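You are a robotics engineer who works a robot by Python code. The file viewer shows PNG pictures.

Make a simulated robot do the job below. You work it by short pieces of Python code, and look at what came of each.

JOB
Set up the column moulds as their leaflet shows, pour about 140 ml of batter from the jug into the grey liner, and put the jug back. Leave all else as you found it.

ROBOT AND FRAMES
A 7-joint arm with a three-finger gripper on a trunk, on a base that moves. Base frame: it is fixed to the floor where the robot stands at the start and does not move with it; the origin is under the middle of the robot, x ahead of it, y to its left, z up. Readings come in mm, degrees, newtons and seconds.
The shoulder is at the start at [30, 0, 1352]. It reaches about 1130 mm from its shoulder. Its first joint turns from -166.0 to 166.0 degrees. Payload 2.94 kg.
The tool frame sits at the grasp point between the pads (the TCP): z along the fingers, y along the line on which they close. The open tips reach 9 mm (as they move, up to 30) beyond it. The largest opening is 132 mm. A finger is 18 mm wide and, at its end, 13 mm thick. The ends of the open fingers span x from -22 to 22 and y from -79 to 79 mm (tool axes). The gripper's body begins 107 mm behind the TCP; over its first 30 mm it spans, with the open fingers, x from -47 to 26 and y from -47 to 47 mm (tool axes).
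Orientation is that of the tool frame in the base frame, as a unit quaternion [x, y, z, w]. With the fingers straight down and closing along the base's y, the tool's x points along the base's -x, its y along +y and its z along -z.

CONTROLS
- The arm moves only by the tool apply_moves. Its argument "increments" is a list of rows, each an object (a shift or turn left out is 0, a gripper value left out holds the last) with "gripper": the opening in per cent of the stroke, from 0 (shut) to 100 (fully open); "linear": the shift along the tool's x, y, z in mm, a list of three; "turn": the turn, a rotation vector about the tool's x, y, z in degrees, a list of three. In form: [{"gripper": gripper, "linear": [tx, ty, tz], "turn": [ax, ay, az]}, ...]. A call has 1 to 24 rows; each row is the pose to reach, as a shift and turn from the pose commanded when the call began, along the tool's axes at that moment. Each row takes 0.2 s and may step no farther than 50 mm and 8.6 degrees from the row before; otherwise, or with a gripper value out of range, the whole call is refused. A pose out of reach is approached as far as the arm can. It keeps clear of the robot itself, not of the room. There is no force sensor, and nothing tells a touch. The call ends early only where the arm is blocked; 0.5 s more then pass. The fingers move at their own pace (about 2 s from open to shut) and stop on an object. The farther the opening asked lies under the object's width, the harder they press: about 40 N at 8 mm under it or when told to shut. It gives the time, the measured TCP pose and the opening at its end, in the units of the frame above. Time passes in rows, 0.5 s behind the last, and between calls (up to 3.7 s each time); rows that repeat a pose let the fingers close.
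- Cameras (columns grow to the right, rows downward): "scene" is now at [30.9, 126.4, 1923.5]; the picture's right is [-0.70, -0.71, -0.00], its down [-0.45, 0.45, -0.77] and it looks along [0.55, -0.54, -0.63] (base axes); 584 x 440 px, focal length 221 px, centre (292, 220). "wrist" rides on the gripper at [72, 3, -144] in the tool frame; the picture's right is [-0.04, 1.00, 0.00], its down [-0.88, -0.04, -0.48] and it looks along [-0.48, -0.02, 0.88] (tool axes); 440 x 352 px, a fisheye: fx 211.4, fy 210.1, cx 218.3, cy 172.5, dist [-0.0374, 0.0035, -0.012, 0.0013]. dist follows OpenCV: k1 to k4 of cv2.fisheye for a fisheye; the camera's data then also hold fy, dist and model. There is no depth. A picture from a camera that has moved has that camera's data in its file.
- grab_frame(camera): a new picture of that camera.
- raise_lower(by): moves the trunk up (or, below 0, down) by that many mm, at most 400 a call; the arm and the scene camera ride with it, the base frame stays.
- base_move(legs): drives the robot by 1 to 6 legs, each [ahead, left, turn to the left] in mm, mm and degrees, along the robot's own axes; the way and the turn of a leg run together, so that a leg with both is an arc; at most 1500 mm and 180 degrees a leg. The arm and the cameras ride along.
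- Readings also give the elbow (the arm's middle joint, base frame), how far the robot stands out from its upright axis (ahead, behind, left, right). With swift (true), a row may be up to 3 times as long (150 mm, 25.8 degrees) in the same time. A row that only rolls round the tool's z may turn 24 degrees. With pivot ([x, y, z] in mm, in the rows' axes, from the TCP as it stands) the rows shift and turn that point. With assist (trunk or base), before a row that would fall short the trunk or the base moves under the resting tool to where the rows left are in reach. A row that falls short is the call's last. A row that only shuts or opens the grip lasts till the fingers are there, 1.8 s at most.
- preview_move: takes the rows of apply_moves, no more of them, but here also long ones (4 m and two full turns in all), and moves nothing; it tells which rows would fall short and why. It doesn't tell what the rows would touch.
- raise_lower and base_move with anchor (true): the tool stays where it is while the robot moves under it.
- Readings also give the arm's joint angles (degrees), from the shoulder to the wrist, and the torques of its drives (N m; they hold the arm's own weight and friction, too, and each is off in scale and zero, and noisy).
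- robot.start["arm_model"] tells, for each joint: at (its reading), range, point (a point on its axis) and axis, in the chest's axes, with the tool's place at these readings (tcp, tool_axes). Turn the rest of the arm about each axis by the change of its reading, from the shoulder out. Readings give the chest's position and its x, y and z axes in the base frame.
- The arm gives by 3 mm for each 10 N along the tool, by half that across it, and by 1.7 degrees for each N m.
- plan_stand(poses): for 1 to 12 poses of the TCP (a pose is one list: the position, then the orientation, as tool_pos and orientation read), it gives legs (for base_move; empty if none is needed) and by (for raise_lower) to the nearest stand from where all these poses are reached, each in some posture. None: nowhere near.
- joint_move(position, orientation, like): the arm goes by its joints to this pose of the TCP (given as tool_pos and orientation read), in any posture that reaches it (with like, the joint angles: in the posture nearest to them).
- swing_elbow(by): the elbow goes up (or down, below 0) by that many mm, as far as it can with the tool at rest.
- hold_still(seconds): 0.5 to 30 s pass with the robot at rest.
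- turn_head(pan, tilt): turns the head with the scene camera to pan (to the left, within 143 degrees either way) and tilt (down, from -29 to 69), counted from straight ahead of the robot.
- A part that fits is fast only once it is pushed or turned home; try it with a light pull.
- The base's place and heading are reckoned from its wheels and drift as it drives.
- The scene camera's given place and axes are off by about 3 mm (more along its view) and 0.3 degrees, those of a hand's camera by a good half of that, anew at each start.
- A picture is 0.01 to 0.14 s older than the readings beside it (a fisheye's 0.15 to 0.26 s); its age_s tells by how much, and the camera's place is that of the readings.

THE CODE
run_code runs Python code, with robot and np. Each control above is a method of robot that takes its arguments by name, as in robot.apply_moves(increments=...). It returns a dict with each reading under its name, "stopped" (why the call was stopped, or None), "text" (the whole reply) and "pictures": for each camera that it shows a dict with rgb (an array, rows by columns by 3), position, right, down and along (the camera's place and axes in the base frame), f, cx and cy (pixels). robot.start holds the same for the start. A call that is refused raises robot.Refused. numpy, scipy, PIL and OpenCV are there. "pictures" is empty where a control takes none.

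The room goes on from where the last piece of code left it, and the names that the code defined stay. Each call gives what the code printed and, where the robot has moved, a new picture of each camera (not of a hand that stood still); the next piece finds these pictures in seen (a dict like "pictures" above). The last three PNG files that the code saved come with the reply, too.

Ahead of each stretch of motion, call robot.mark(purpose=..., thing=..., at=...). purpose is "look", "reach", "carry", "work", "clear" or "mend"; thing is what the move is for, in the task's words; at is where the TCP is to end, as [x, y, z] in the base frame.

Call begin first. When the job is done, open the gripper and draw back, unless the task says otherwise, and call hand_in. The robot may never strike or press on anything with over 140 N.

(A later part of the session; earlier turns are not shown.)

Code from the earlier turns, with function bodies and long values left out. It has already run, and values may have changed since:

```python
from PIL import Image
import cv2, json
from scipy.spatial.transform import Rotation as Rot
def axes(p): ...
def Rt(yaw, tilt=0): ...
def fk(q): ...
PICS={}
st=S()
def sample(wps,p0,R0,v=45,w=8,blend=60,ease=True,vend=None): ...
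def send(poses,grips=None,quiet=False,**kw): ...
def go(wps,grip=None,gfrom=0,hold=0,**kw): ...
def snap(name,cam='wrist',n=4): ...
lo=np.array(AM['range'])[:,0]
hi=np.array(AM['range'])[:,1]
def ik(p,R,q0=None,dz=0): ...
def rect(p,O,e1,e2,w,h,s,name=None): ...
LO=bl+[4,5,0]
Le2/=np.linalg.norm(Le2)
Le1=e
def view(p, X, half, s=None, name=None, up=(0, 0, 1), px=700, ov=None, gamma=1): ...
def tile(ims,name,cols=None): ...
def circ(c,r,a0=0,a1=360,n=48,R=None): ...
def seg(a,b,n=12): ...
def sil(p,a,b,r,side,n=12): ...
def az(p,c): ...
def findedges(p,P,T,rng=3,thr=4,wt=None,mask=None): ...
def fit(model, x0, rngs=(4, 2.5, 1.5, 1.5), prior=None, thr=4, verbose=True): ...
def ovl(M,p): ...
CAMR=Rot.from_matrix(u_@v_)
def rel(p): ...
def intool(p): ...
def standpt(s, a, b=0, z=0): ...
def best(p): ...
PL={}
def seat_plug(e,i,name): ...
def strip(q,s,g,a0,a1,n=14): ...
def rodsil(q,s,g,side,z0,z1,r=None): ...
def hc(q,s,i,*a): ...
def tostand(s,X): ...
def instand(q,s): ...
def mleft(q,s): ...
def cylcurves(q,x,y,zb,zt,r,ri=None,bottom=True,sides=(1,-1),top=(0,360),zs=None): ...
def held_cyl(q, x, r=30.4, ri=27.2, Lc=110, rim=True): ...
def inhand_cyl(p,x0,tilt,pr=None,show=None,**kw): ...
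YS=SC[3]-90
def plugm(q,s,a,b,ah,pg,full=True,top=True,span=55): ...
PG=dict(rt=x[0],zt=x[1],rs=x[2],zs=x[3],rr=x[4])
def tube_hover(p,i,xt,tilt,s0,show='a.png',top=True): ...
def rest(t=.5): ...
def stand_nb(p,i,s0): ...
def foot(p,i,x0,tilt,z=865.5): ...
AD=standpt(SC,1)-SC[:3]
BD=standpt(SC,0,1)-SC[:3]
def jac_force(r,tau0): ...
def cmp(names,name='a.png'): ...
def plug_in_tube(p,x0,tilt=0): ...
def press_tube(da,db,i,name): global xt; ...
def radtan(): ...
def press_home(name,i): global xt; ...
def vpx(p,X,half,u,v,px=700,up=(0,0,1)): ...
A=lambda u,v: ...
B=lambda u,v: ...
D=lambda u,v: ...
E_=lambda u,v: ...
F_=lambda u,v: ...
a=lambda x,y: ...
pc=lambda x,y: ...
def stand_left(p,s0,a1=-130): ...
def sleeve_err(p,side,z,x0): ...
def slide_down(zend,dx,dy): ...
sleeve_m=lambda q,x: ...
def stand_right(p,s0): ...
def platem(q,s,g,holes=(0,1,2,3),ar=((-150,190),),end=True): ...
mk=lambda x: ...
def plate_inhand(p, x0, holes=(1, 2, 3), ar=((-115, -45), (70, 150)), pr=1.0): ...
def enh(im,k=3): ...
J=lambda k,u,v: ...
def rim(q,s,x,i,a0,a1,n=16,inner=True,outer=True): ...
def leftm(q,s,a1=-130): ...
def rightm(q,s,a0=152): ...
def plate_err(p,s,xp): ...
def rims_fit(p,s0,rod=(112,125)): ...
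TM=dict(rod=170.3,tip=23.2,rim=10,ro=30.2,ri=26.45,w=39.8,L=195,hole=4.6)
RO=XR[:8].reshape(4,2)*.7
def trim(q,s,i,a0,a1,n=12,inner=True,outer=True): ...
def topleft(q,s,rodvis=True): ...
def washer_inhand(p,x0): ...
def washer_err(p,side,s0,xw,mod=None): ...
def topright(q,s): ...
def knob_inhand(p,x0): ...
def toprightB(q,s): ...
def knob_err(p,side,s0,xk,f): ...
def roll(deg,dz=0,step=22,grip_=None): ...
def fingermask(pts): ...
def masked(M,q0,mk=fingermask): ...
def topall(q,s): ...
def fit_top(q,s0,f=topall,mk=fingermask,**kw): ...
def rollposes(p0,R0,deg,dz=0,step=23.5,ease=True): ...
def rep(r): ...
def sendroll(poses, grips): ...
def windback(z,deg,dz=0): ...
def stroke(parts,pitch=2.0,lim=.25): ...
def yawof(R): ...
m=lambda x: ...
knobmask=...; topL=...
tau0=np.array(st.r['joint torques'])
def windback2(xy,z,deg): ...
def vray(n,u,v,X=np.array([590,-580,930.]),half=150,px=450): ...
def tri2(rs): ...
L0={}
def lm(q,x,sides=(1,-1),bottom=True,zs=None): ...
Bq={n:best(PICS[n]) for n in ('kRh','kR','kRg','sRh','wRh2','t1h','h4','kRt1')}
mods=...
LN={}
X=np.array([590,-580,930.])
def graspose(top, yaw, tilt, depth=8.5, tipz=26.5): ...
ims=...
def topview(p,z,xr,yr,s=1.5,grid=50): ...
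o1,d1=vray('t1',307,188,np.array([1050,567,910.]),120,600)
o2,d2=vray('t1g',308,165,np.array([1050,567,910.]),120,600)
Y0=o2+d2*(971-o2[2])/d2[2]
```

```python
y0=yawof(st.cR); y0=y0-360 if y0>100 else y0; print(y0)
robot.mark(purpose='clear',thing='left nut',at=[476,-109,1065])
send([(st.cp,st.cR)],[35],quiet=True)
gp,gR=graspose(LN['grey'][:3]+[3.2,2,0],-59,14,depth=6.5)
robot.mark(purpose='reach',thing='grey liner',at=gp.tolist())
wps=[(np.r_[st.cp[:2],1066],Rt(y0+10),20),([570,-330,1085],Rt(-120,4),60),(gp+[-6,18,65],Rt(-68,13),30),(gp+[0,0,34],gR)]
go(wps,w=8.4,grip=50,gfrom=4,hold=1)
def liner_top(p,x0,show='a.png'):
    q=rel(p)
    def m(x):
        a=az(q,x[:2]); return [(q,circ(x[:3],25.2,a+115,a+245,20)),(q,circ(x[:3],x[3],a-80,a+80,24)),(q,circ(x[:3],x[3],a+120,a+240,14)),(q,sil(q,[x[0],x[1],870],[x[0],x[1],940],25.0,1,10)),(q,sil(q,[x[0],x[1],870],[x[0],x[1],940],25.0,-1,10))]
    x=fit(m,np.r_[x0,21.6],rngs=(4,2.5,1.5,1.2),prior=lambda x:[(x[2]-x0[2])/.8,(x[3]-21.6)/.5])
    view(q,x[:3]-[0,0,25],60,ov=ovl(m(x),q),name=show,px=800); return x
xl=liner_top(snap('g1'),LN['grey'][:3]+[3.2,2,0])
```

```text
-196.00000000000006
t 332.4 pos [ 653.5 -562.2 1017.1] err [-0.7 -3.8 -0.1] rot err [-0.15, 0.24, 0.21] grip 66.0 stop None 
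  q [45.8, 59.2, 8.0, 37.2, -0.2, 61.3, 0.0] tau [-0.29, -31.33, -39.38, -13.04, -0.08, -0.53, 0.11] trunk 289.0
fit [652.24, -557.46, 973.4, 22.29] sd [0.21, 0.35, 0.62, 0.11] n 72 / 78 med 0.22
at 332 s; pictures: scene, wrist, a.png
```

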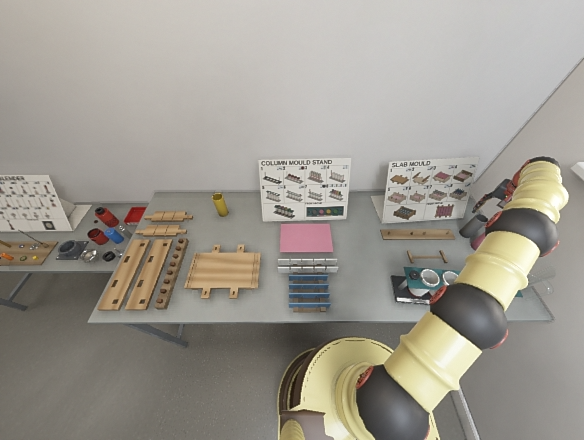

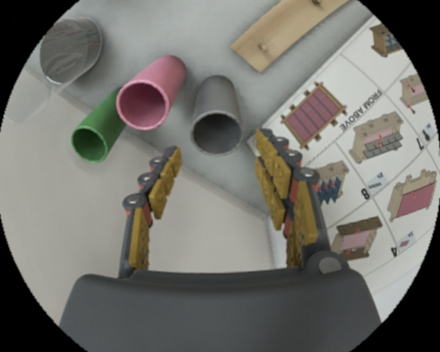

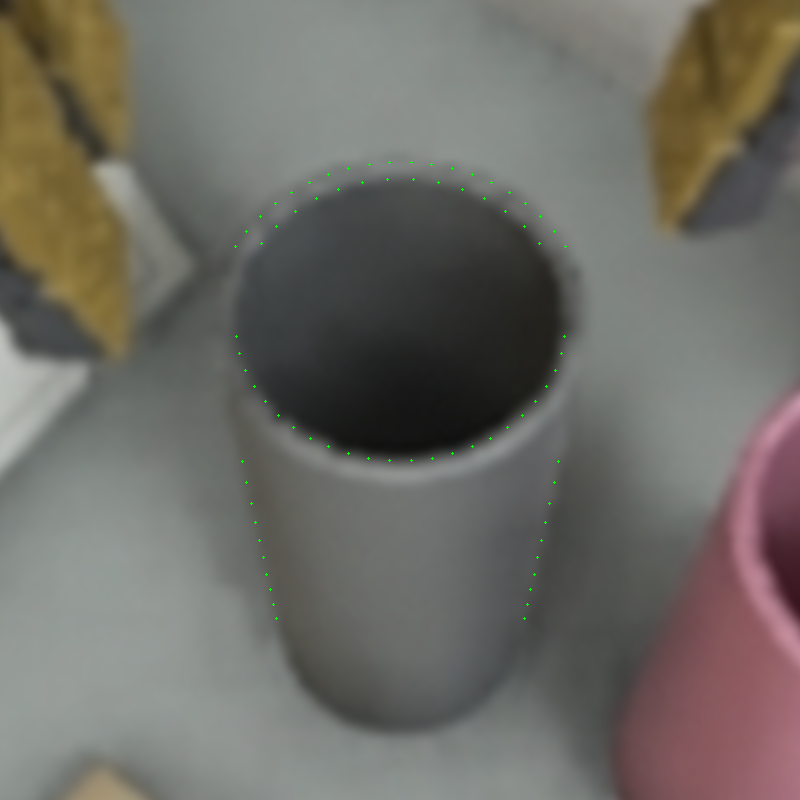

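```python
gp,gR=graspose([652.6,-558.1,972.3],-59,14,depth=6.5)
robot.mark(purpose='reach',thing='grey liner',at=gp.tolist())
P=sample([(gp,gR)],st.cp,st.cR,v=17); P+=[P[-1]]
send(P,[50]*(len(P)-1)+[30])
p=snap('g1g')
def held_liner(q,x,Lc=119):
    c=np.array(x[:3]); R=Rot.from_rotvec(np.radians([x[3],x[4],0]))*q['Rb']; up=R.apply([0,0,1.])
    d=R.inv().apply(np.array(q['position'])-c); a=np.degrees(np.arctan2(d[1],d[0]))
    M=[(q,circ(c,25.4,a+130,a+230,16,R)),(q,circ(c,22.2,a-70,a+70,20,R)),(q,circ(c,22.2,a+130,a+230,14,R))]
    for sd in (1,-1): M.append((q,sil(q,c-up*(Lc-4),c-up*45,x[5],sd,14)))
    M.append((q,circ(c-up*x[6],x[5],a-55,a+55,16,R)))
    return M
def liner_inhand(p,x0,tilt,pr,show=None):
    q=intool(p); q['Rb']=Rt(0,tilt).inv()
    x=fit(lambda x:held_liner(q,x),x0,rngs=(4,2.5,1.5,1.2),prior=pr)
    up=(Rot.from_rotvec(np.radians([x[3],x[4],0]))*q['Rb']).apply([0,0,1.])
    if show: view(q,x[:3]-up*35,62,ov=ovl(held_liner(q,x),q),up=(0,0,-1),name=show,px=900)
    return x,up
c0=gR.inv().apply(np.array([652.6,-558.1,972.3])-gp); print(c0)
xh,up=liner_inhand(p,np.r_[c0,0,0,25,120],14,lambda x:np.r_[x[3:5]/.4,(x[5]-25)/.5,(x[6]-120)/2],'a.png')
```

```text
t 334.9 pos [ 648.4 -557.5  984.5] err [-1.9 -3.2  0.7] rot err [-0.19, 0.12, -0.04] grip 50.4 stop None 
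  q [46.0, 58.2, 10.5, 39.8, -0.2, 57.1, 0.0] tau [-0.48, -30.93, -39.5, -12.17, -0.07, -0.42, -0.04] trunk 289.0
[-1.6 -0.  12.2]
fit [-2.62, -0.02, 11.33, -0.61, -0.12, 25.41, 118.86] sd [0.28, 0.13, 0.61, 0.11, 0.24, 0.18, 1.46] n 81 / 94 med 0.13
at 335 s; pictures: scene, wrist, a.png
```

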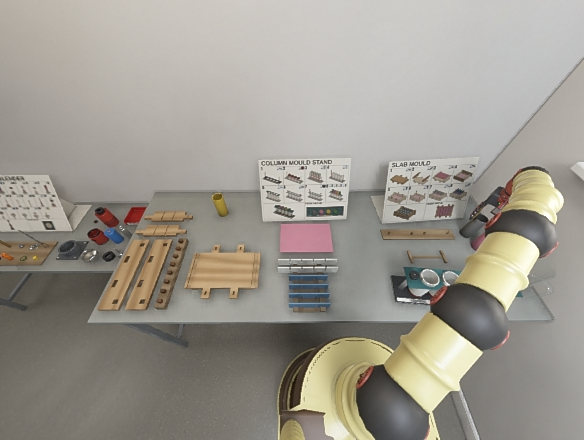

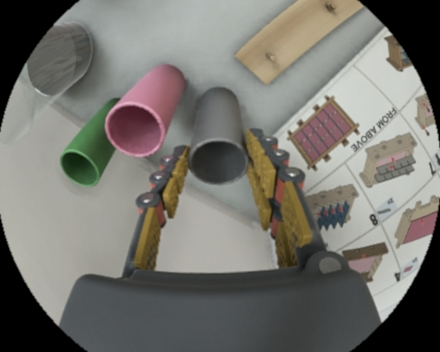

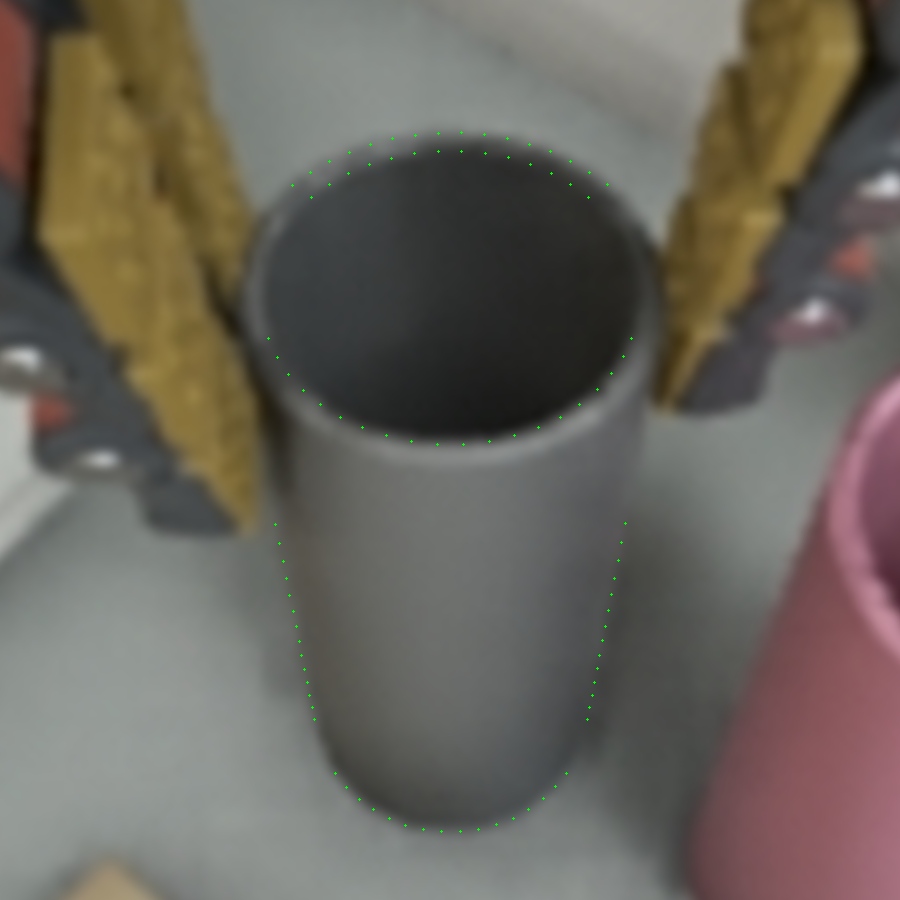

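```python
def hole(i): return np.array([458.0,-165.5,991.5])+74*i*np.array([np.sin(np.radians(-18.1)),-np.cos(np.radians(-18.1)),0])
def hoverpose(i,xh,tilt,gap=6):
    R=Rt(YS,tilt); return hole(i)+[0,0,gap+122]-R.apply(xh[:3]),R
hp,hR=hoverpose(0,xh,14); print(hp,ik(hp,hR)[0].round(),ik(hp-[0,0,110],hR)[0].round())
robot.mark(purpose='carry',thing='grey liner',at=(hp-[0,0,109]).tolist())
wps=[(st.cp+[0,2,55],gR,25),([625,-400,1135],Rt(-75,14),70),(hp+[22,-18,22],Rt(YS+2,14),20),(hp,hR)]
go(wps,v=42,hold=1)
p=snap('g1h')
Image.fromarray(cv2.resize(p['rgb'],None,fx=2.5,fy=2.5,interpolation=cv2.INTER_LANCZOS4)).save('b.png')
xh,up=liner_inhand(p,xh,14,lambda x:np.r_[(x[3:5]-xh[3:5])/.5,(x[5]-25.3)/.3,(x[6]-119)/1.5],'a.png')
```

```text
[ 459.7 -160.5 1129.9] [ 34. -20.  42. 101. -16.  51.  71.] [ 34. -11.  44. 106. -21.  36.  78.]
t 339.1 pos [ 456.  -163.3 1129.8] err [-3.7 -2.8 -0.1] rot err [-0.15, -0.04, 0.15] grip 50.4 stop None 
  q [34.1, -12.6, 30.5, 108.2, -16.5, 48.0, 71.3] tau [-0.03, -11.13, -28.54, -11.21, -0.33, -0.22, -0.07] trunk 289.0
fit [-1.82, -0.6, 8.85, -0.66, 1.53, 25.29, 121.79] sd [0.31, 0.15, 0.68, 0.14, 0.23, 0.19, 1.28] n 72 / 94 med 0.21
at 339 s; pictures: scene, wrist, b.png, a.png
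```

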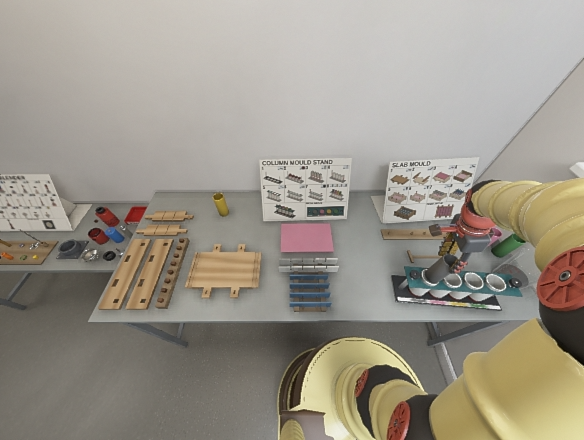

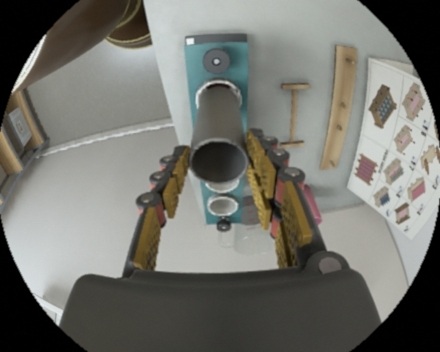

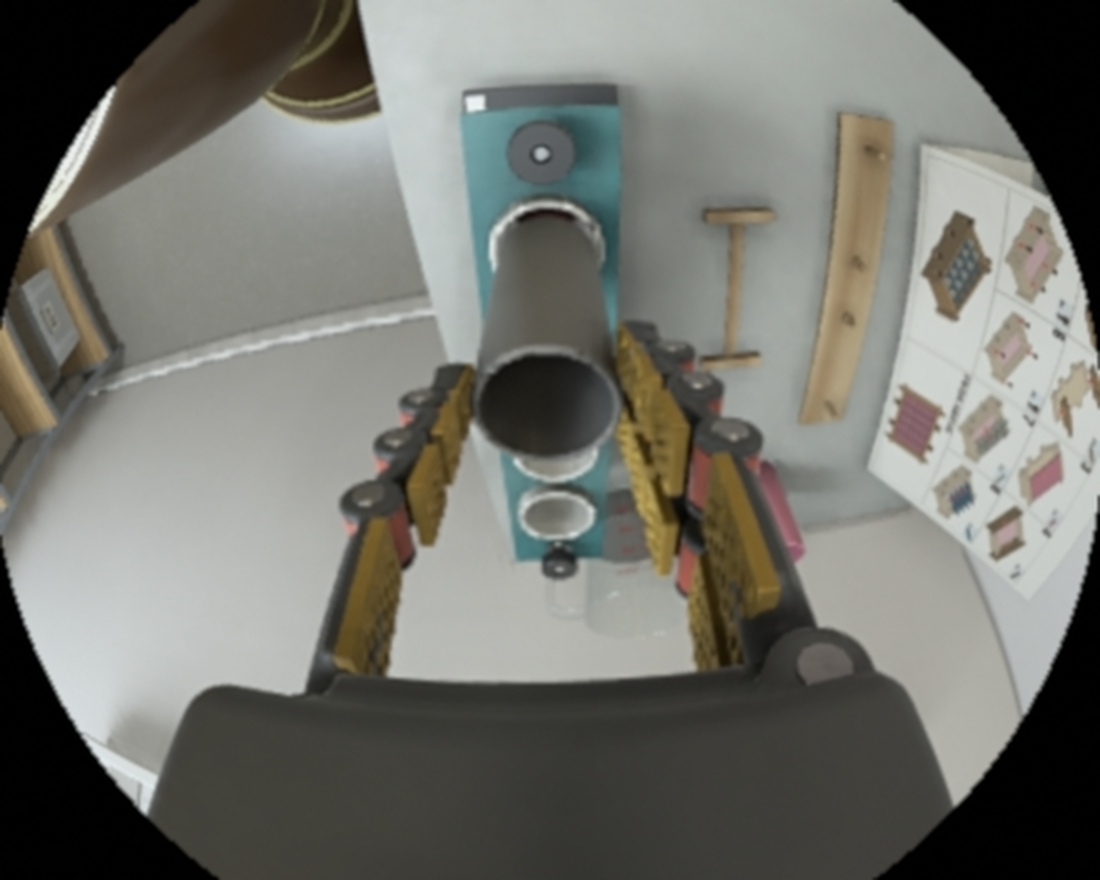

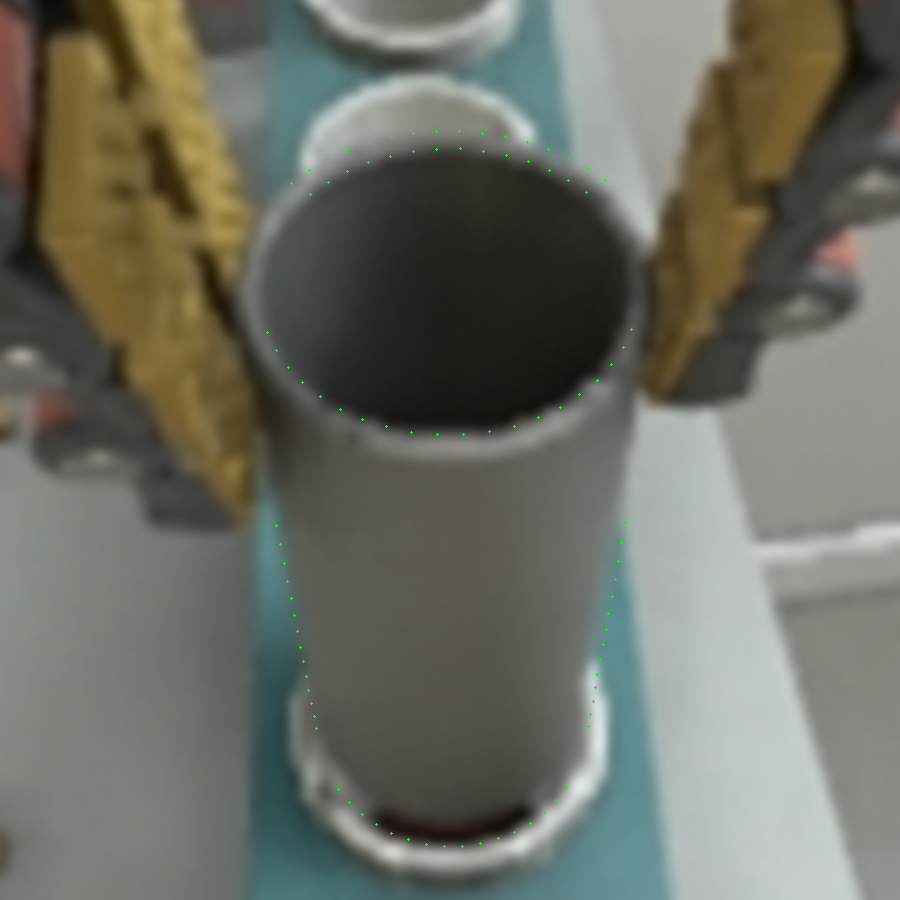

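```python
xh,up=liner_inhand(PICS['g1g'],np.r_[c0,0,0,25,120],14,lambda x:np.r_[x[3:5]/.4,(x[5]-25)/.5,(x[6]-120)/2])
NT=TM['tip']+.3
def top_hover(q,s,i,filled=()):
    a0=(i-1.5)*74
    M=[(q,seg(standpt(s,max(-187,a0-110),sg*TM['w']),standpt(s,a0+(25 if sg<0 else 20),sg*TM['w']),20)) for sg in (-1,1)]
    M+=trim(q,s,i,10,170,24,inner=False)
    if i<=1: M+=[(q,seg(standpt(s,-TM['L'],-25,0),standpt(s,-TM['L'],36,0),10))]
    if i==0: M+=[(q,circ(standpt(s,-TM['rod'],0,NT-1),16,0,360,24))]+trim(q,s,3,0,360,20)
    return M
def liner_err(p,i,xh,tilt,s0=None,f=top_hover,show='a.png',ref=None):
    q=rel(p); s0=s0 if s0 is not None else [423,-271,982,-18.2]
    s=fit(lambda s:f(q,s,i),s0,rngs=(3,2,1.5,1.2))
    Rm=Rot.from_matrix(axes(q))*CAMR.inv(); up=(Rot.from_rotvec(np.radians([xh[3],xh[4],0]))*Rt(0,tilt).inv()).apply([0,0,1.])
    top=p['cp']+Rm.apply(xh[:3]); bot=top-122*Rm.apply(up); c=np.array([(i-1.5)*74+RO[i,0],RO[i,1],TM['rim']])
    eb=tostand(s,bot)-c; et=tostand(s,top)-c; print('bottom rel rim',eb.round(2),'top',et.round(2))
    ims=[view(q,standpt(s,c[0]-15,0,10),70,ov=ovl(f(q,s,i),q),up=(1,0,0),px=800)]
    qt=intool(p); Xb=xh[:3]-up*100
    for pp in ([ref] if ref is not None else [])+[p]: ims.append(view(intool(pp),Xb,45,up=(0,0,-1),px=500))
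    tile(ims[:1],show); tile(ims[1:],'b.png'); return s,eb,et
s,eb,et=liner_err(PICS['g1h'],0,xh,14,ref=PICS['g1g'])
```

```text
fit [-2.62, -0.02, 11.33, -0.61, -0.12, 25.41, 118.86] sd [0.28, 0.13, 0.61, 0.11, 0.24, 0.18, 1.46] n 81 / 94 med 0.13
fit [425.18, -270.49, 981.2, -18.03] sd [0.18, 0.18, 0.41, 0.08] n 129 / 138 med 0.21
bottom rel rim [ 1.8 -0.3  6.3] top [  1.2  -1.7 128.3]
at 339 s; pictures: a.png, b.png
```

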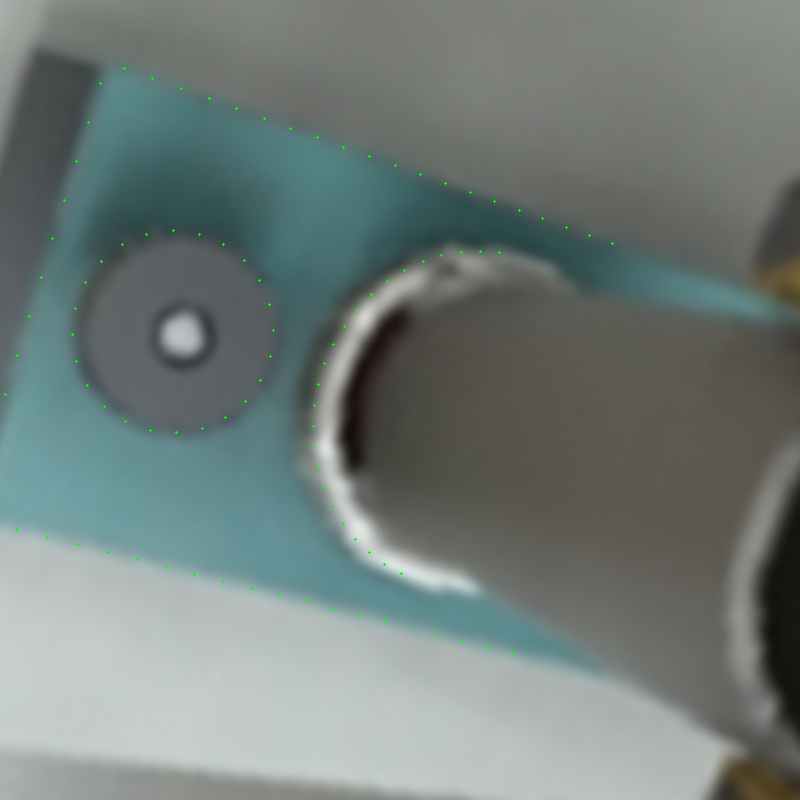

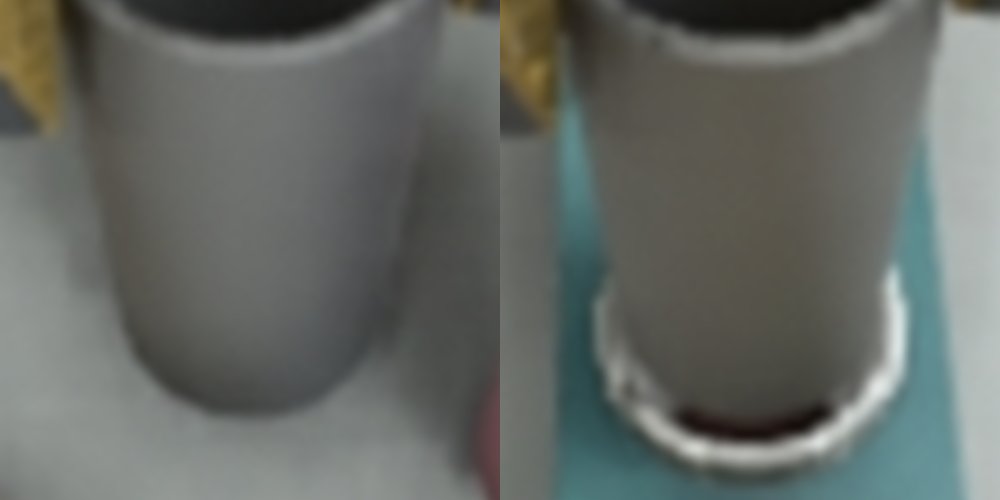

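```python
def insert_liner(eb,da,db,name):
    global tau0
    tau0=np.array(st.r['joint torques']); R=st.cR; c=st.cp+da*AD+db*BD; z0=c[2]-eb[2]
    robot.mark(purpose='carry',thing=name+' liner',at=[c[0],c[1],z0-102.5])
    r=send([(np.r_[c[:2],z],R) for z in (z0+4.5,z0+1,z0-4,z0-10)],quiet=True); rep(r)
    if jac_force(r,tau0)>4 or st.p[2]-st.cp[2]>2.8: print('not started'); return None
    r=send([(np.r_[c[:2],z0-d],R) for d in (22,42,62,80,92,99)],quiet=True); rep(r)
    return z0
z0=insert_liner(eb,-1.5,.3,'grey')
if z0 is not None:
    t1=np.array(st.r['joint torques'])
    r=send([(np.r_[st.cp[:2],z0-d],st.cR) for d in (103,105.5)],quiet=True); rep(r); print('z0',z0,'depth',z0-st.p[2],jac_force(r,t1))
p=snap('g1d'); view(rel(p),hole(0)+[0,0,10],60,name='a.png',px=900);
```

```text
cmd [ 460.4 -159.1 1113.5] meas [ 457.3 -159.7 1112.5] F -0.8 J7 72.4 tau [-0.39, -0.27, 0.02] w 50.4 rot err [-0.1 -0.1  0. ] None
cmd [ 460.4 -159.1 1024.5] meas [ 458.9 -162.1 1027.5] F 6.2 J7 78.2 tau [-0.12, -0.43, -0.06] w 50.4 rot err [ 0.  -0.2 -0.2] None
cmd [ 460.4 -159.1 1018. ] meas [ 458.9 -161.2 1027.2] F 18.8 J7 79.3 tau [0.46, -1.1, 0.18] w 50.8 rot err [ 0.6 -0.6 -0.2] None
z0 1123.5355610459299 depth 96.33556104592981 12.622284253437547
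at 342 s; pictures: scene, wrist, a.png
```

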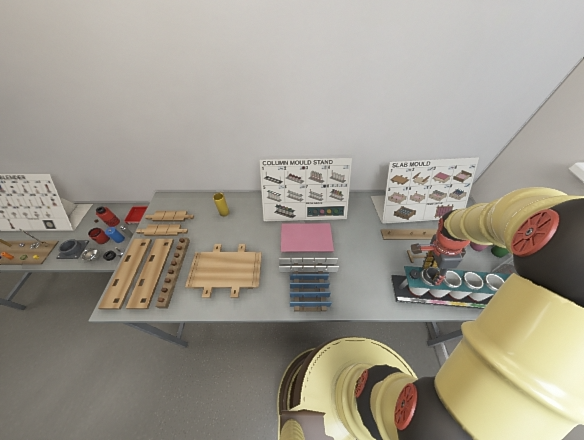

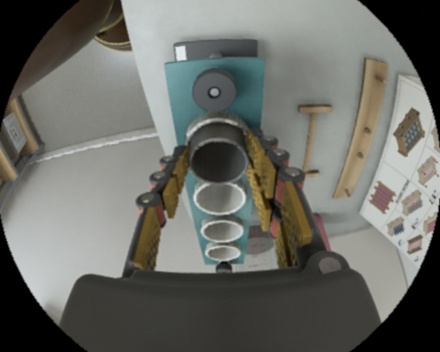

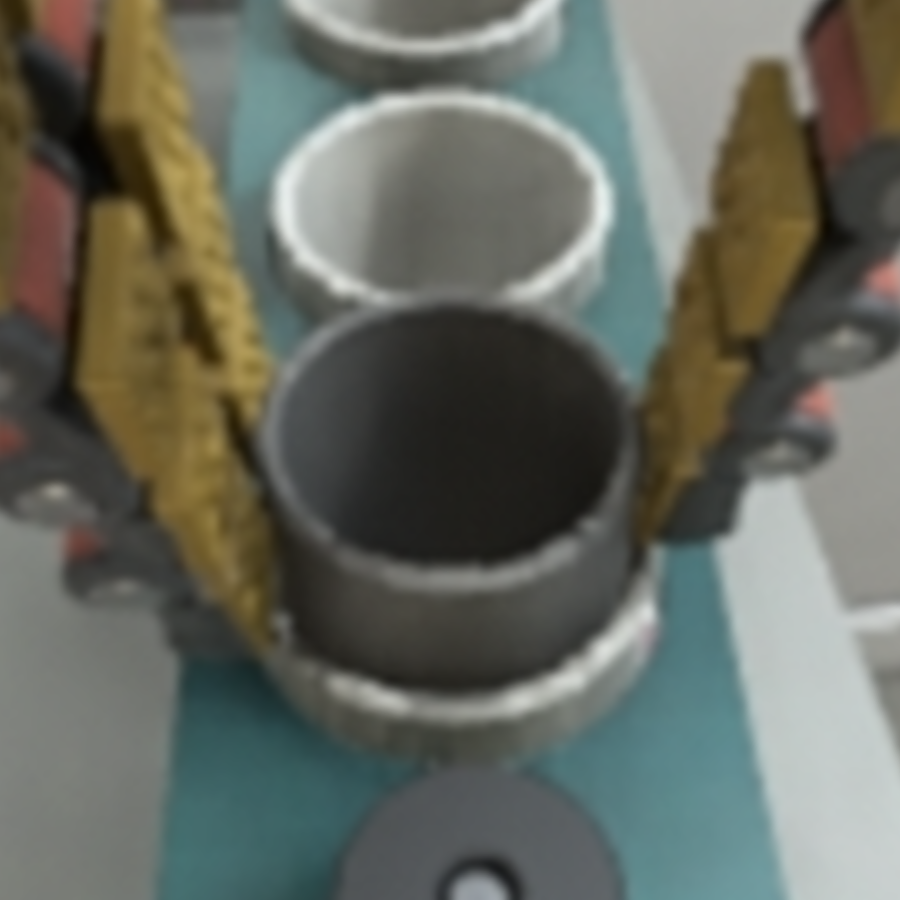

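```python
print(PL,PG)
p=PICS['g1d']; q=rel(p)
def top_in(q,s): 
    M=[(q,seg(standpt(s,-187,sg*TM['w']),standpt(s,-140,sg*TM['w']),10)) for sg in (-1,1)]+[(q,seg(standpt(s,-TM['L'],-25,0),standpt(s,-TM['L'],36,0),10))]
    M+=trim(q,s,1,-180,0,20)+trim(q,s,2,0,360,24)+[(q,circ(standpt(s,-TM['rod']+.4,0,NT),16,0,360,24))]
    return M
s=fit(lambda s:top_in(q,s),[425,-270.5,973,-18],rngs=(3,2,1.5,1.2))
m=lambda x:[(q,circ(x[:3],22.2,az(q,x[:2])-75,az(q,x[:2])+75,20)),(q,circ(x[:3],25.4,az(q,x[:2])+125,az(q,x[:2])+235,16))]
Rm=Rot.from_matrix(axes(q))*CAMR.inv(); x0=p['cp']+Rm.apply(xh[:3]); print('top from the grip',tostand(s,x0))
for cx in (-22,-17,0,17,22): print(cx,tostand(s,p['cp']+Rm.apply([cx,25.5,27.5])).round(1))
view(q,standpt(s,-120,0,20),60,ov=ovl(top_in(q,s),q)+[p['cp']+Rm.apply([[22,25.5,27.5],[9,-25.5,27.5],[22,38,27.5],[9,-38,27.5]])]+ovl(m(x0),q),name='a.png',px=1000)
tile([rect(PICS[n],LO,Le1,Le2,(45,175),(0,90),7) for n in ('l1','l2')],'b.png')
```

```text
{'D': array([446.9,  37.1]), 'B': array([553.8,  61.4]), 'C': array([521. , -36.5])} {'rt': np.float64(26.424996027732146), 'zt': np.float64(22.41693053142766), 'rs': np.float64(30.675645529096105), 'zs': np.float64(10.81950912246644), 'rr': np.float64(31.036605545927323)}
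fit [422.15, -270.35, 973.38, -18.44] sd [0.14, 0.17, 0.18, 0.05] n 126 / 142 med 0.29
top from the grip [-112.2    1.    34.3]
-22 [-89.6  26.6  23.3]
-17 [-94.4  26.6  22. ]
0 [-110.9   26.4   17.7]
17 [-127.4   26.2   13.5]
22 [-132.2   26.1   12.2]
at 342 s; pictures: a.png, b.png
```

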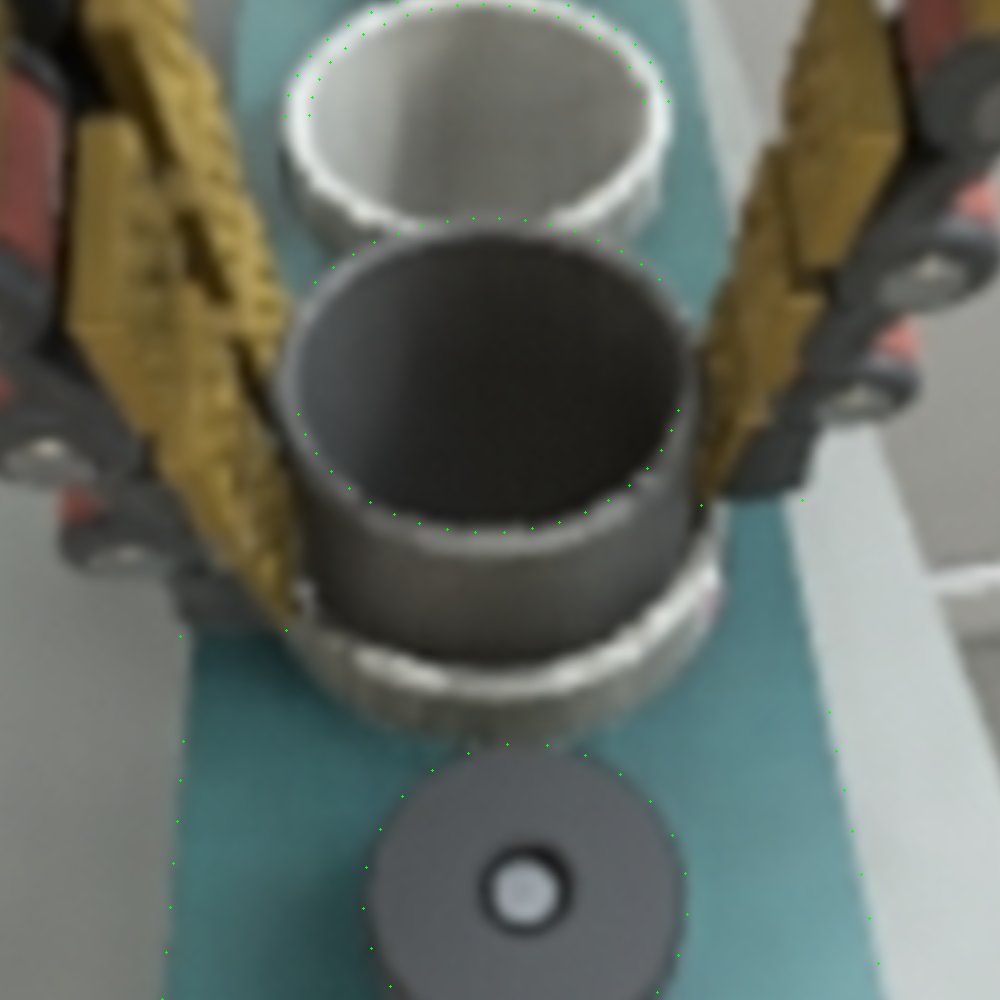

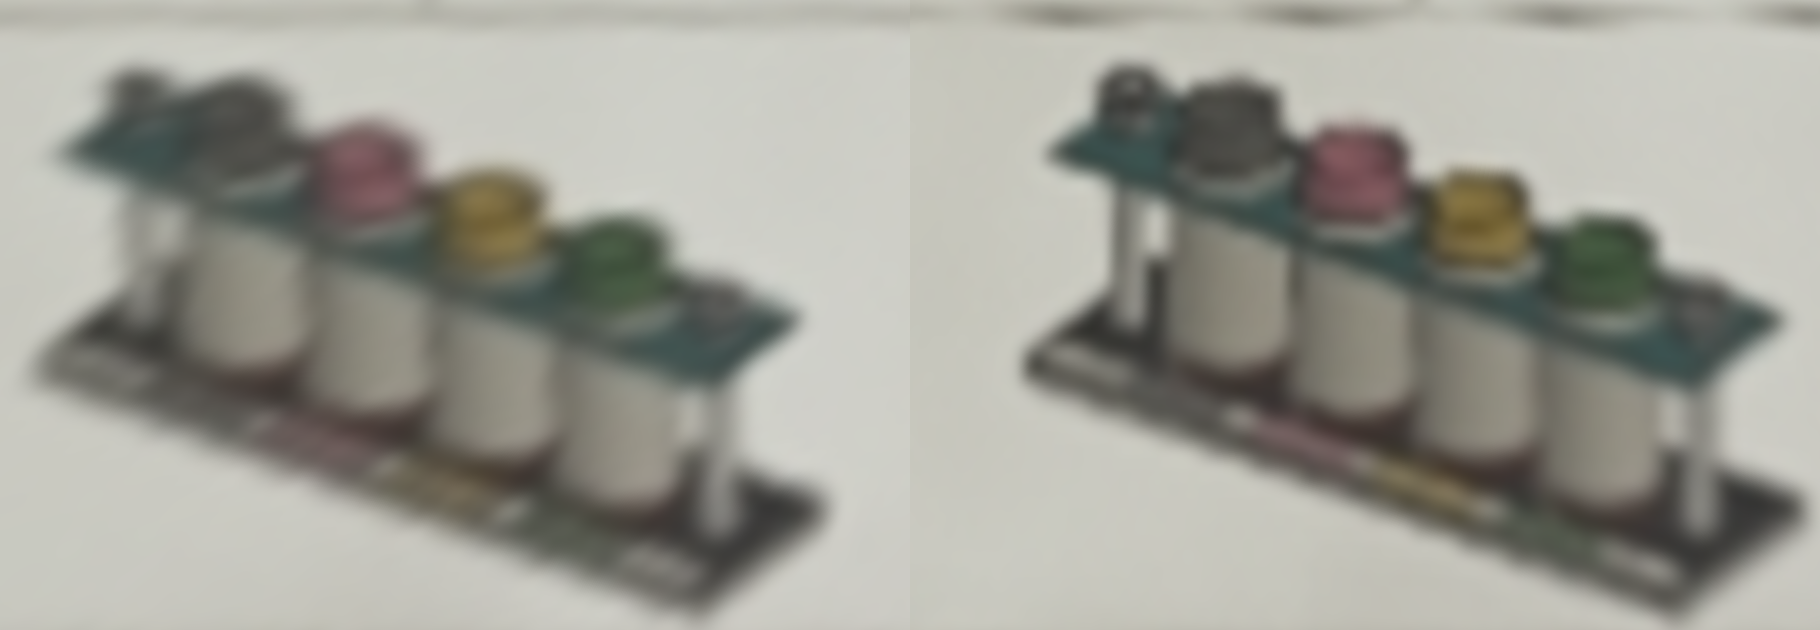

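```python
for n in ('kLh','kLh2','kLw2','kLw3'):
    q=rel(PICS[n]); s,g=fit_top(q,[422.5,-270.6,982 if n!='kLh2' else 978.5,-18.4],topL,knobmask,verbose=False); s,g=fit_top(q,s,topL,knobmask,verbose=False)
    c=standpt(s,-111.1,.4); d=np.array(q['position'])[:2]-c[:2]; a=np.degrees(np.arctan2(d[1],d[0])); 
    m=lambda y:[(q,circ(c+[0,0,10-y[0]],26.45,a+180-75,a+180+75,30),dict(wt=(0,.5,.5)))]
    y=fit(m,[99.],rngs=(3,2,1.5)); print(n,np.linalg.norm(d).round(),y)
view(q,c,45,ov=ovl(m(y),q)+ovl(g(s),q),up=(1,0,0),name='a.png',gamma=.6);
```

```text
fit [107.55] sd [0.62] n 30 / 30 med 0.06
kLh 42.0 [107.5]
fit [106.86] sd [0.57] n 30 / 30 med 0.11
kLh2 42.0 [106.9]
fit [106.85] sd [0.55] n 30 / 30 med 0.12
kLw2 44.0 [106.8]
fit [106.45] sd [0.53] n 30 / 30 med 0.12
kLw3 44.0 [106.5]
at 342 s; pictures: a.png
```

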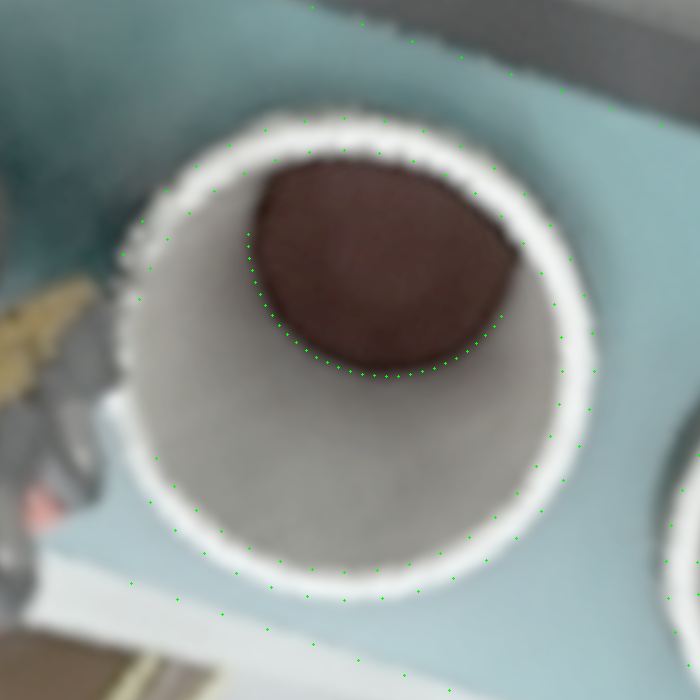

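```python
robot.mark(purpose='clear',thing='grey liner',at=[460,-159,1075])
c=np.r_[st.cp[:2],1026.5]; send([(c,st.cR),(c,st.cR)],[None,50],quiet=True); rep(st.r)
p=snap('g1rel')
top=LN['pink'][:3]+[-.7,6.1,1]; gp,gR=graspose(top,-64,14,depth=6.5)
robot.mark(purpose='reach',thing='pink liner',at=gp.tolist())
wps=[(st.cp+[0,0,52],st.cR,18),([540,-380,1090],Rt(-84,14),60),(gp+[-4,18,62],Rt(-66,14),30),(gp+[0,0,34],gR)]
go(wps,hold=1)
xl=liner_top(snap('p1'),top)
tile([view(intool(PICS[n]),[0,0,25],50,up=(0,0,-1),px=600) for n in ('g1d','g1rel')],'b.png')
```

```text
cmd [ 460.4 -159.1 1026.5] meas [ 459.1 -161.8 1025.9] F 0.0 J7 78.5 tau [-0.35, -0.06, 0.01] w 65.8 rot err [-0.1  0.  -0.1] None
t 347.0 pos [ 571.6 -557.3 1016.6] err [-3.  -2.6 -0.9] rot err [-0.21, 0.16, -0.17] grip 65.8 stop None 
  q [50.4, 47.6, 15.1, 49.4, -0.4, 53.5, 0.9] tau [-0.63, -29.93, -38.86, -12.08, -0.13, -0.49, 0.08] trunk 289.0
fit [578.86, -559.93, 972.01, 20.78] sd [0.21, 0.39, 0.53, 0.19] n 59 / 78 med 0.21
at 347 s; pictures: scene, wrist, a.png, b.png
```

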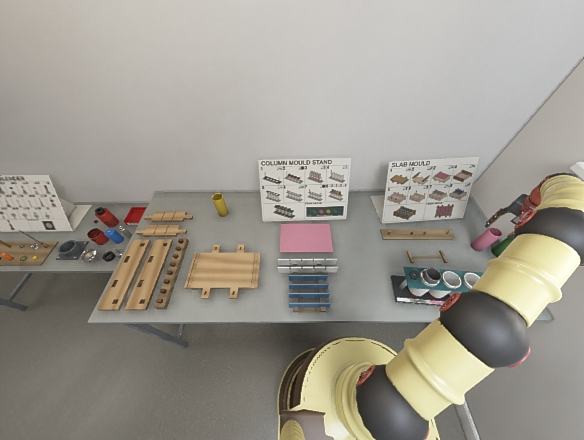

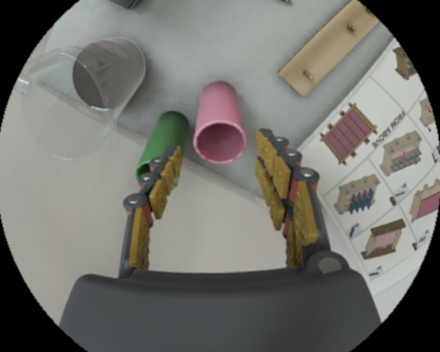

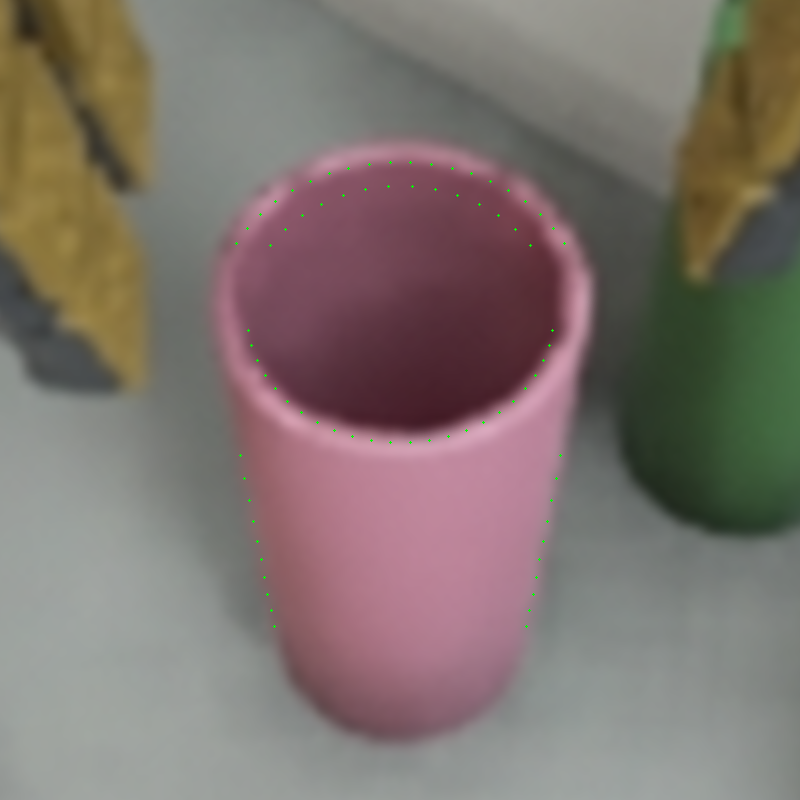

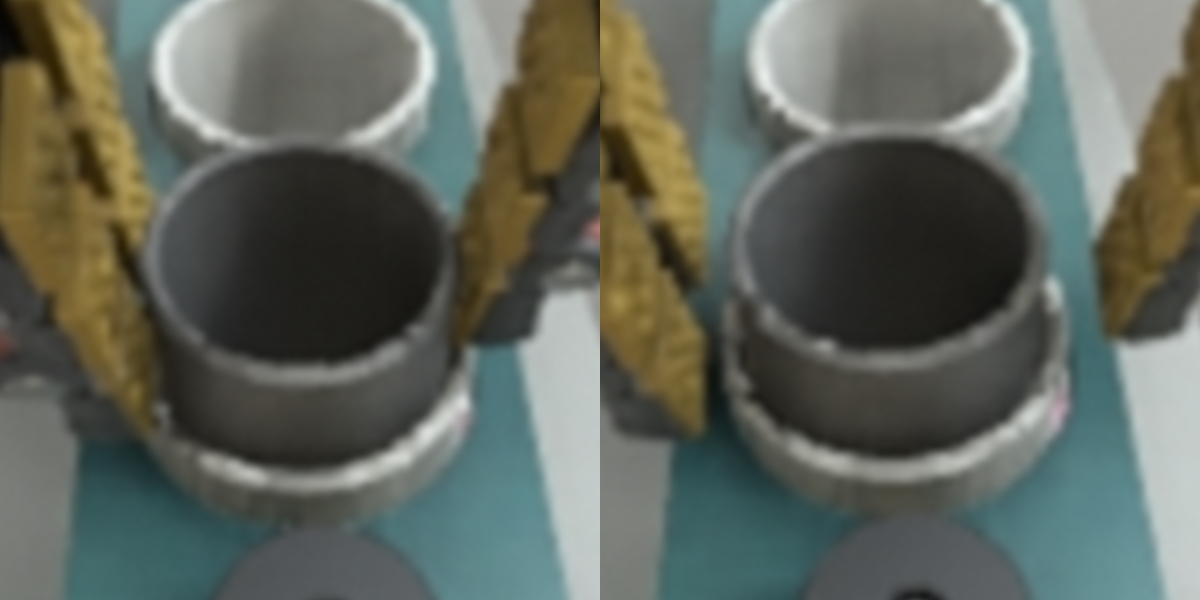

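```python
def liner_top(p,x0,show='a.png'):
    q=rel(p)
    def m(x):
        a=az(q,x[:2]); return [(q,circ(x[:3],25.6,a+115,a+245,20)),(q,circ(x[:3],22.2,a-85,a+85,24)),(q,circ(x[:3],22.2,a+120,a+240,14)),(q,sil(q,[x[0],x[1],870],[x[0],x[1],940],25.3,1,10)),(q,sil(q,[x[0],x[1],870],[x[0],x[1],940],25.3,-1,10)),(q,circ([x[0],x[1],x[2]-119],25.3,a-50,a+50,14))]
    best_=None
    for d in (-3,0,3):
        h=np.radians(yawof(p['cR'])); xs=np.array(x0)+d*np.array([np.cos(h),np.sin(h),0])
        x=fit(m,xs,rngs=(2.5,1.5,1.2),prior=lambda x:[(x[2]-x0[2])/.8],verbose=False)
        sc=sum(findedges(mm[0],*mm[1],rng=.7,thr=4)[2].sum() for mm in m(x)); print(x.round(2),sc)
        if best_ is None or sc>best_[0]: best_=(sc,x)
    x=best_[1]; view(q,x[:3]-[0,0,25],60,ov=ovl(m(x),q),name=show,px=700); return x
xl=liner_top(PICS['p1'],[579.5,-561.5,972.3])
assert np.linalg.norm(xl[:2]-[580,-562.4])<2.5
gp,gR=graspose(xl,-64,14,depth=6.5)
robot.mark(purpose='reach',thing='pink liner',at=gp.tolist())
P=sample([(gp,gR)],st.cp,st.cR,v=17); P+=[P[-1]]
send(P,[50]*(len(P)-1)+[30])
c0=gR.inv().apply(xl-gp)
xh,up=liner_inhand(snap('p1g'),np.r_[c0+[-.7,0,-.5],-.6,0,25.3,119],14,lambda x:np.r_[(x[3:5]-[-.5,0])/.4,(x[5]-25.3)/.3,(x[6]-119)/1.5],'b.png')
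```

```text
[ 579.4 -561.4  973.7] 91
[ 579.4 -561.3  973.9] 91
[ 579.4 -561.3  973.9] 91
t 350.0 pos [ 575.1 -558.9  984.6] err [-2.4 -1.6 -0.6] rot err [-0.21, 0.16, -0.17] grip 50.5 stop None 
  q [50.2, 49.8, 15.8, 48.6, -0.5, 51.5, 1.2] tau [-0.15, -30.11, -40.17, -12.41, -0.05, -0.46, -0.05] trunk 289.0
fit [-1.86, -0.02, 9.54, -0.11, -0.01, 25.39, 119.13] sd [0.26, 0.13, 0.53, 0.11, 0.21, 0.15, 1.19] n 87 / 94 med 0.17
at 350 s; pictures: scene, wrist, a.png, b.png
```

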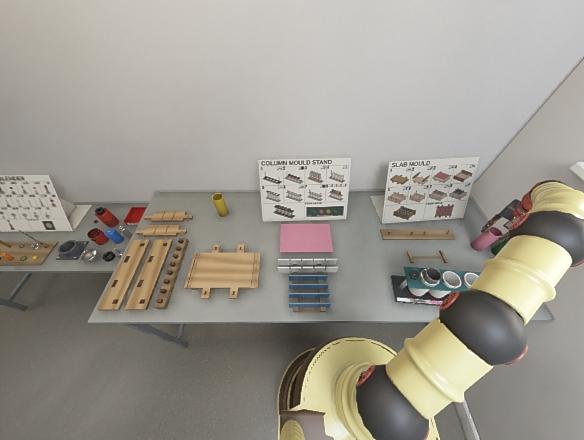

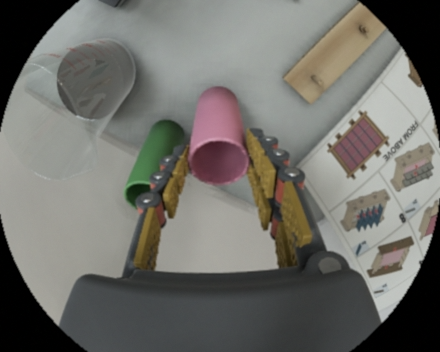

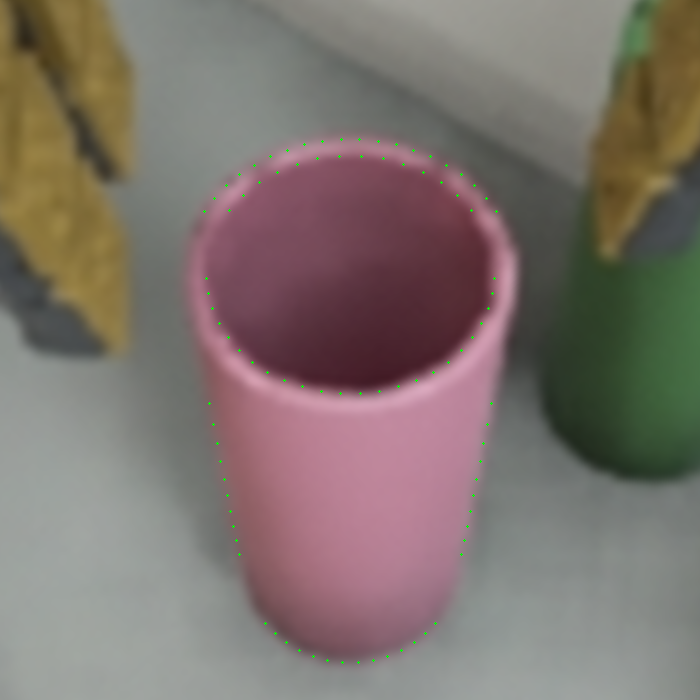

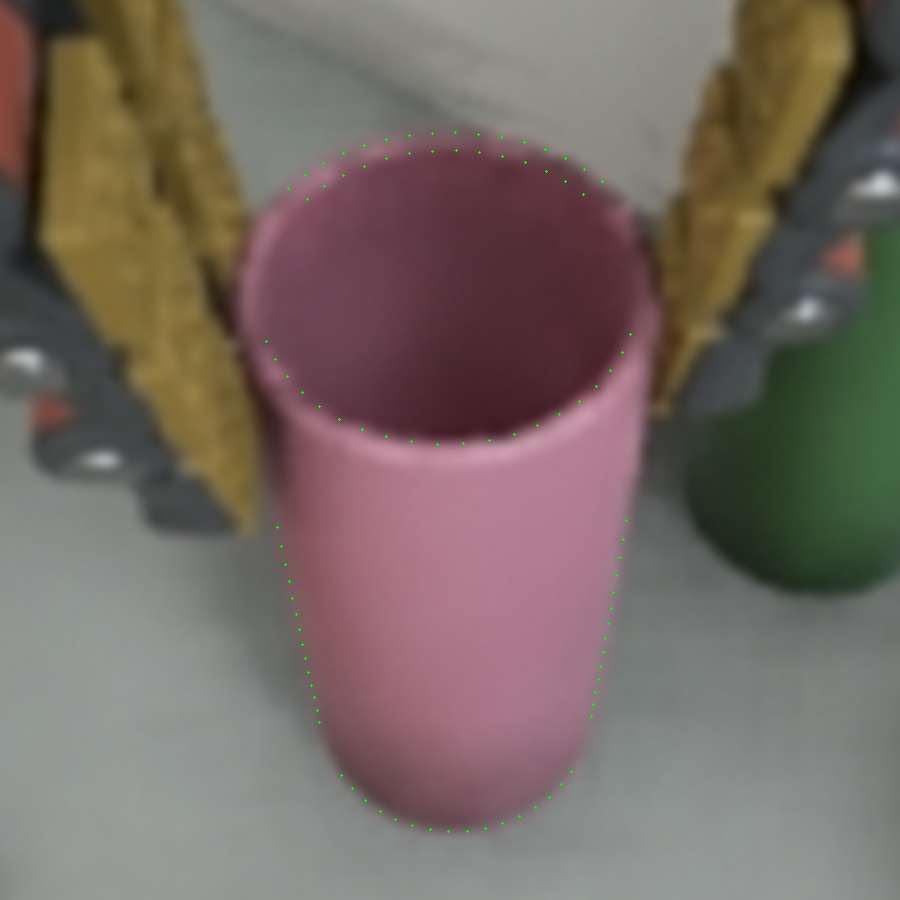

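```python
hp,hR=hoverpose(1,xh,14); hp=hp-1.0*AD+.3*BD
robot.mark(purpose='carry',thing='pink liner',at=(hp-[0,0,103]).tolist())
wps=[(st.cp+[0,2,55],st.cR,25),([560,-420,1140],Rt(-78,14),70),(hp+[22,-22,22],Rt(YS+3,14),20),(hp,hR)]
go(wps,v=42,hold=1)
def top_hover(q,s,i):
    a0=(i-1.5)*74
    M=[(q,seg(standpt(s,max(-187,a0-130),sg*TM['w']),standpt(s,a0+(25 if sg<0 else 20),sg*TM['w']),20)) for sg in (-1,1)]
    M+=trim(q,s,i,10,170,24,inner=False)
    if i<=1: M+=[(q,seg(standpt(s,-TM['L'],-25,0),standpt(s,-TM['L'],36,0),10)),(q,circ(standpt(s,-TM['rod']+.4,0,NT),16,0,360,24))]
    return M
s,eb,et=liner_err(snap('p1h'),1,xh,14,s0=[425,-270.6,981.3,-18.05],f=top_hover,ref=PICS['p1g'])
```

```text
t 352.9 pos [ 435.4 -231.4 1127.8] err [-1.5 -0.3 -0.5] rot err [-0.08, -0.02, -0.27] grip 50.5 stop None 
  q [41.9, -7.5, 30.3, 102.6, -15.5, 46.8, 63.3] tau [-0.37, -13.7, -30.23, -10.88, -0.39, -0.24, -0.04] trunk 289.0
fit [423.94, -271.77, 980.98, -18.02] sd [0.18, 0.22, 0.59, 0.09] n 76 / 98 med 0.09
bottom rel rim [-1.2  0.4  6.5] top [ -1.6   0.2 128.5]
at 353 s; pictures: scene, wrist, a.png, b.png
```

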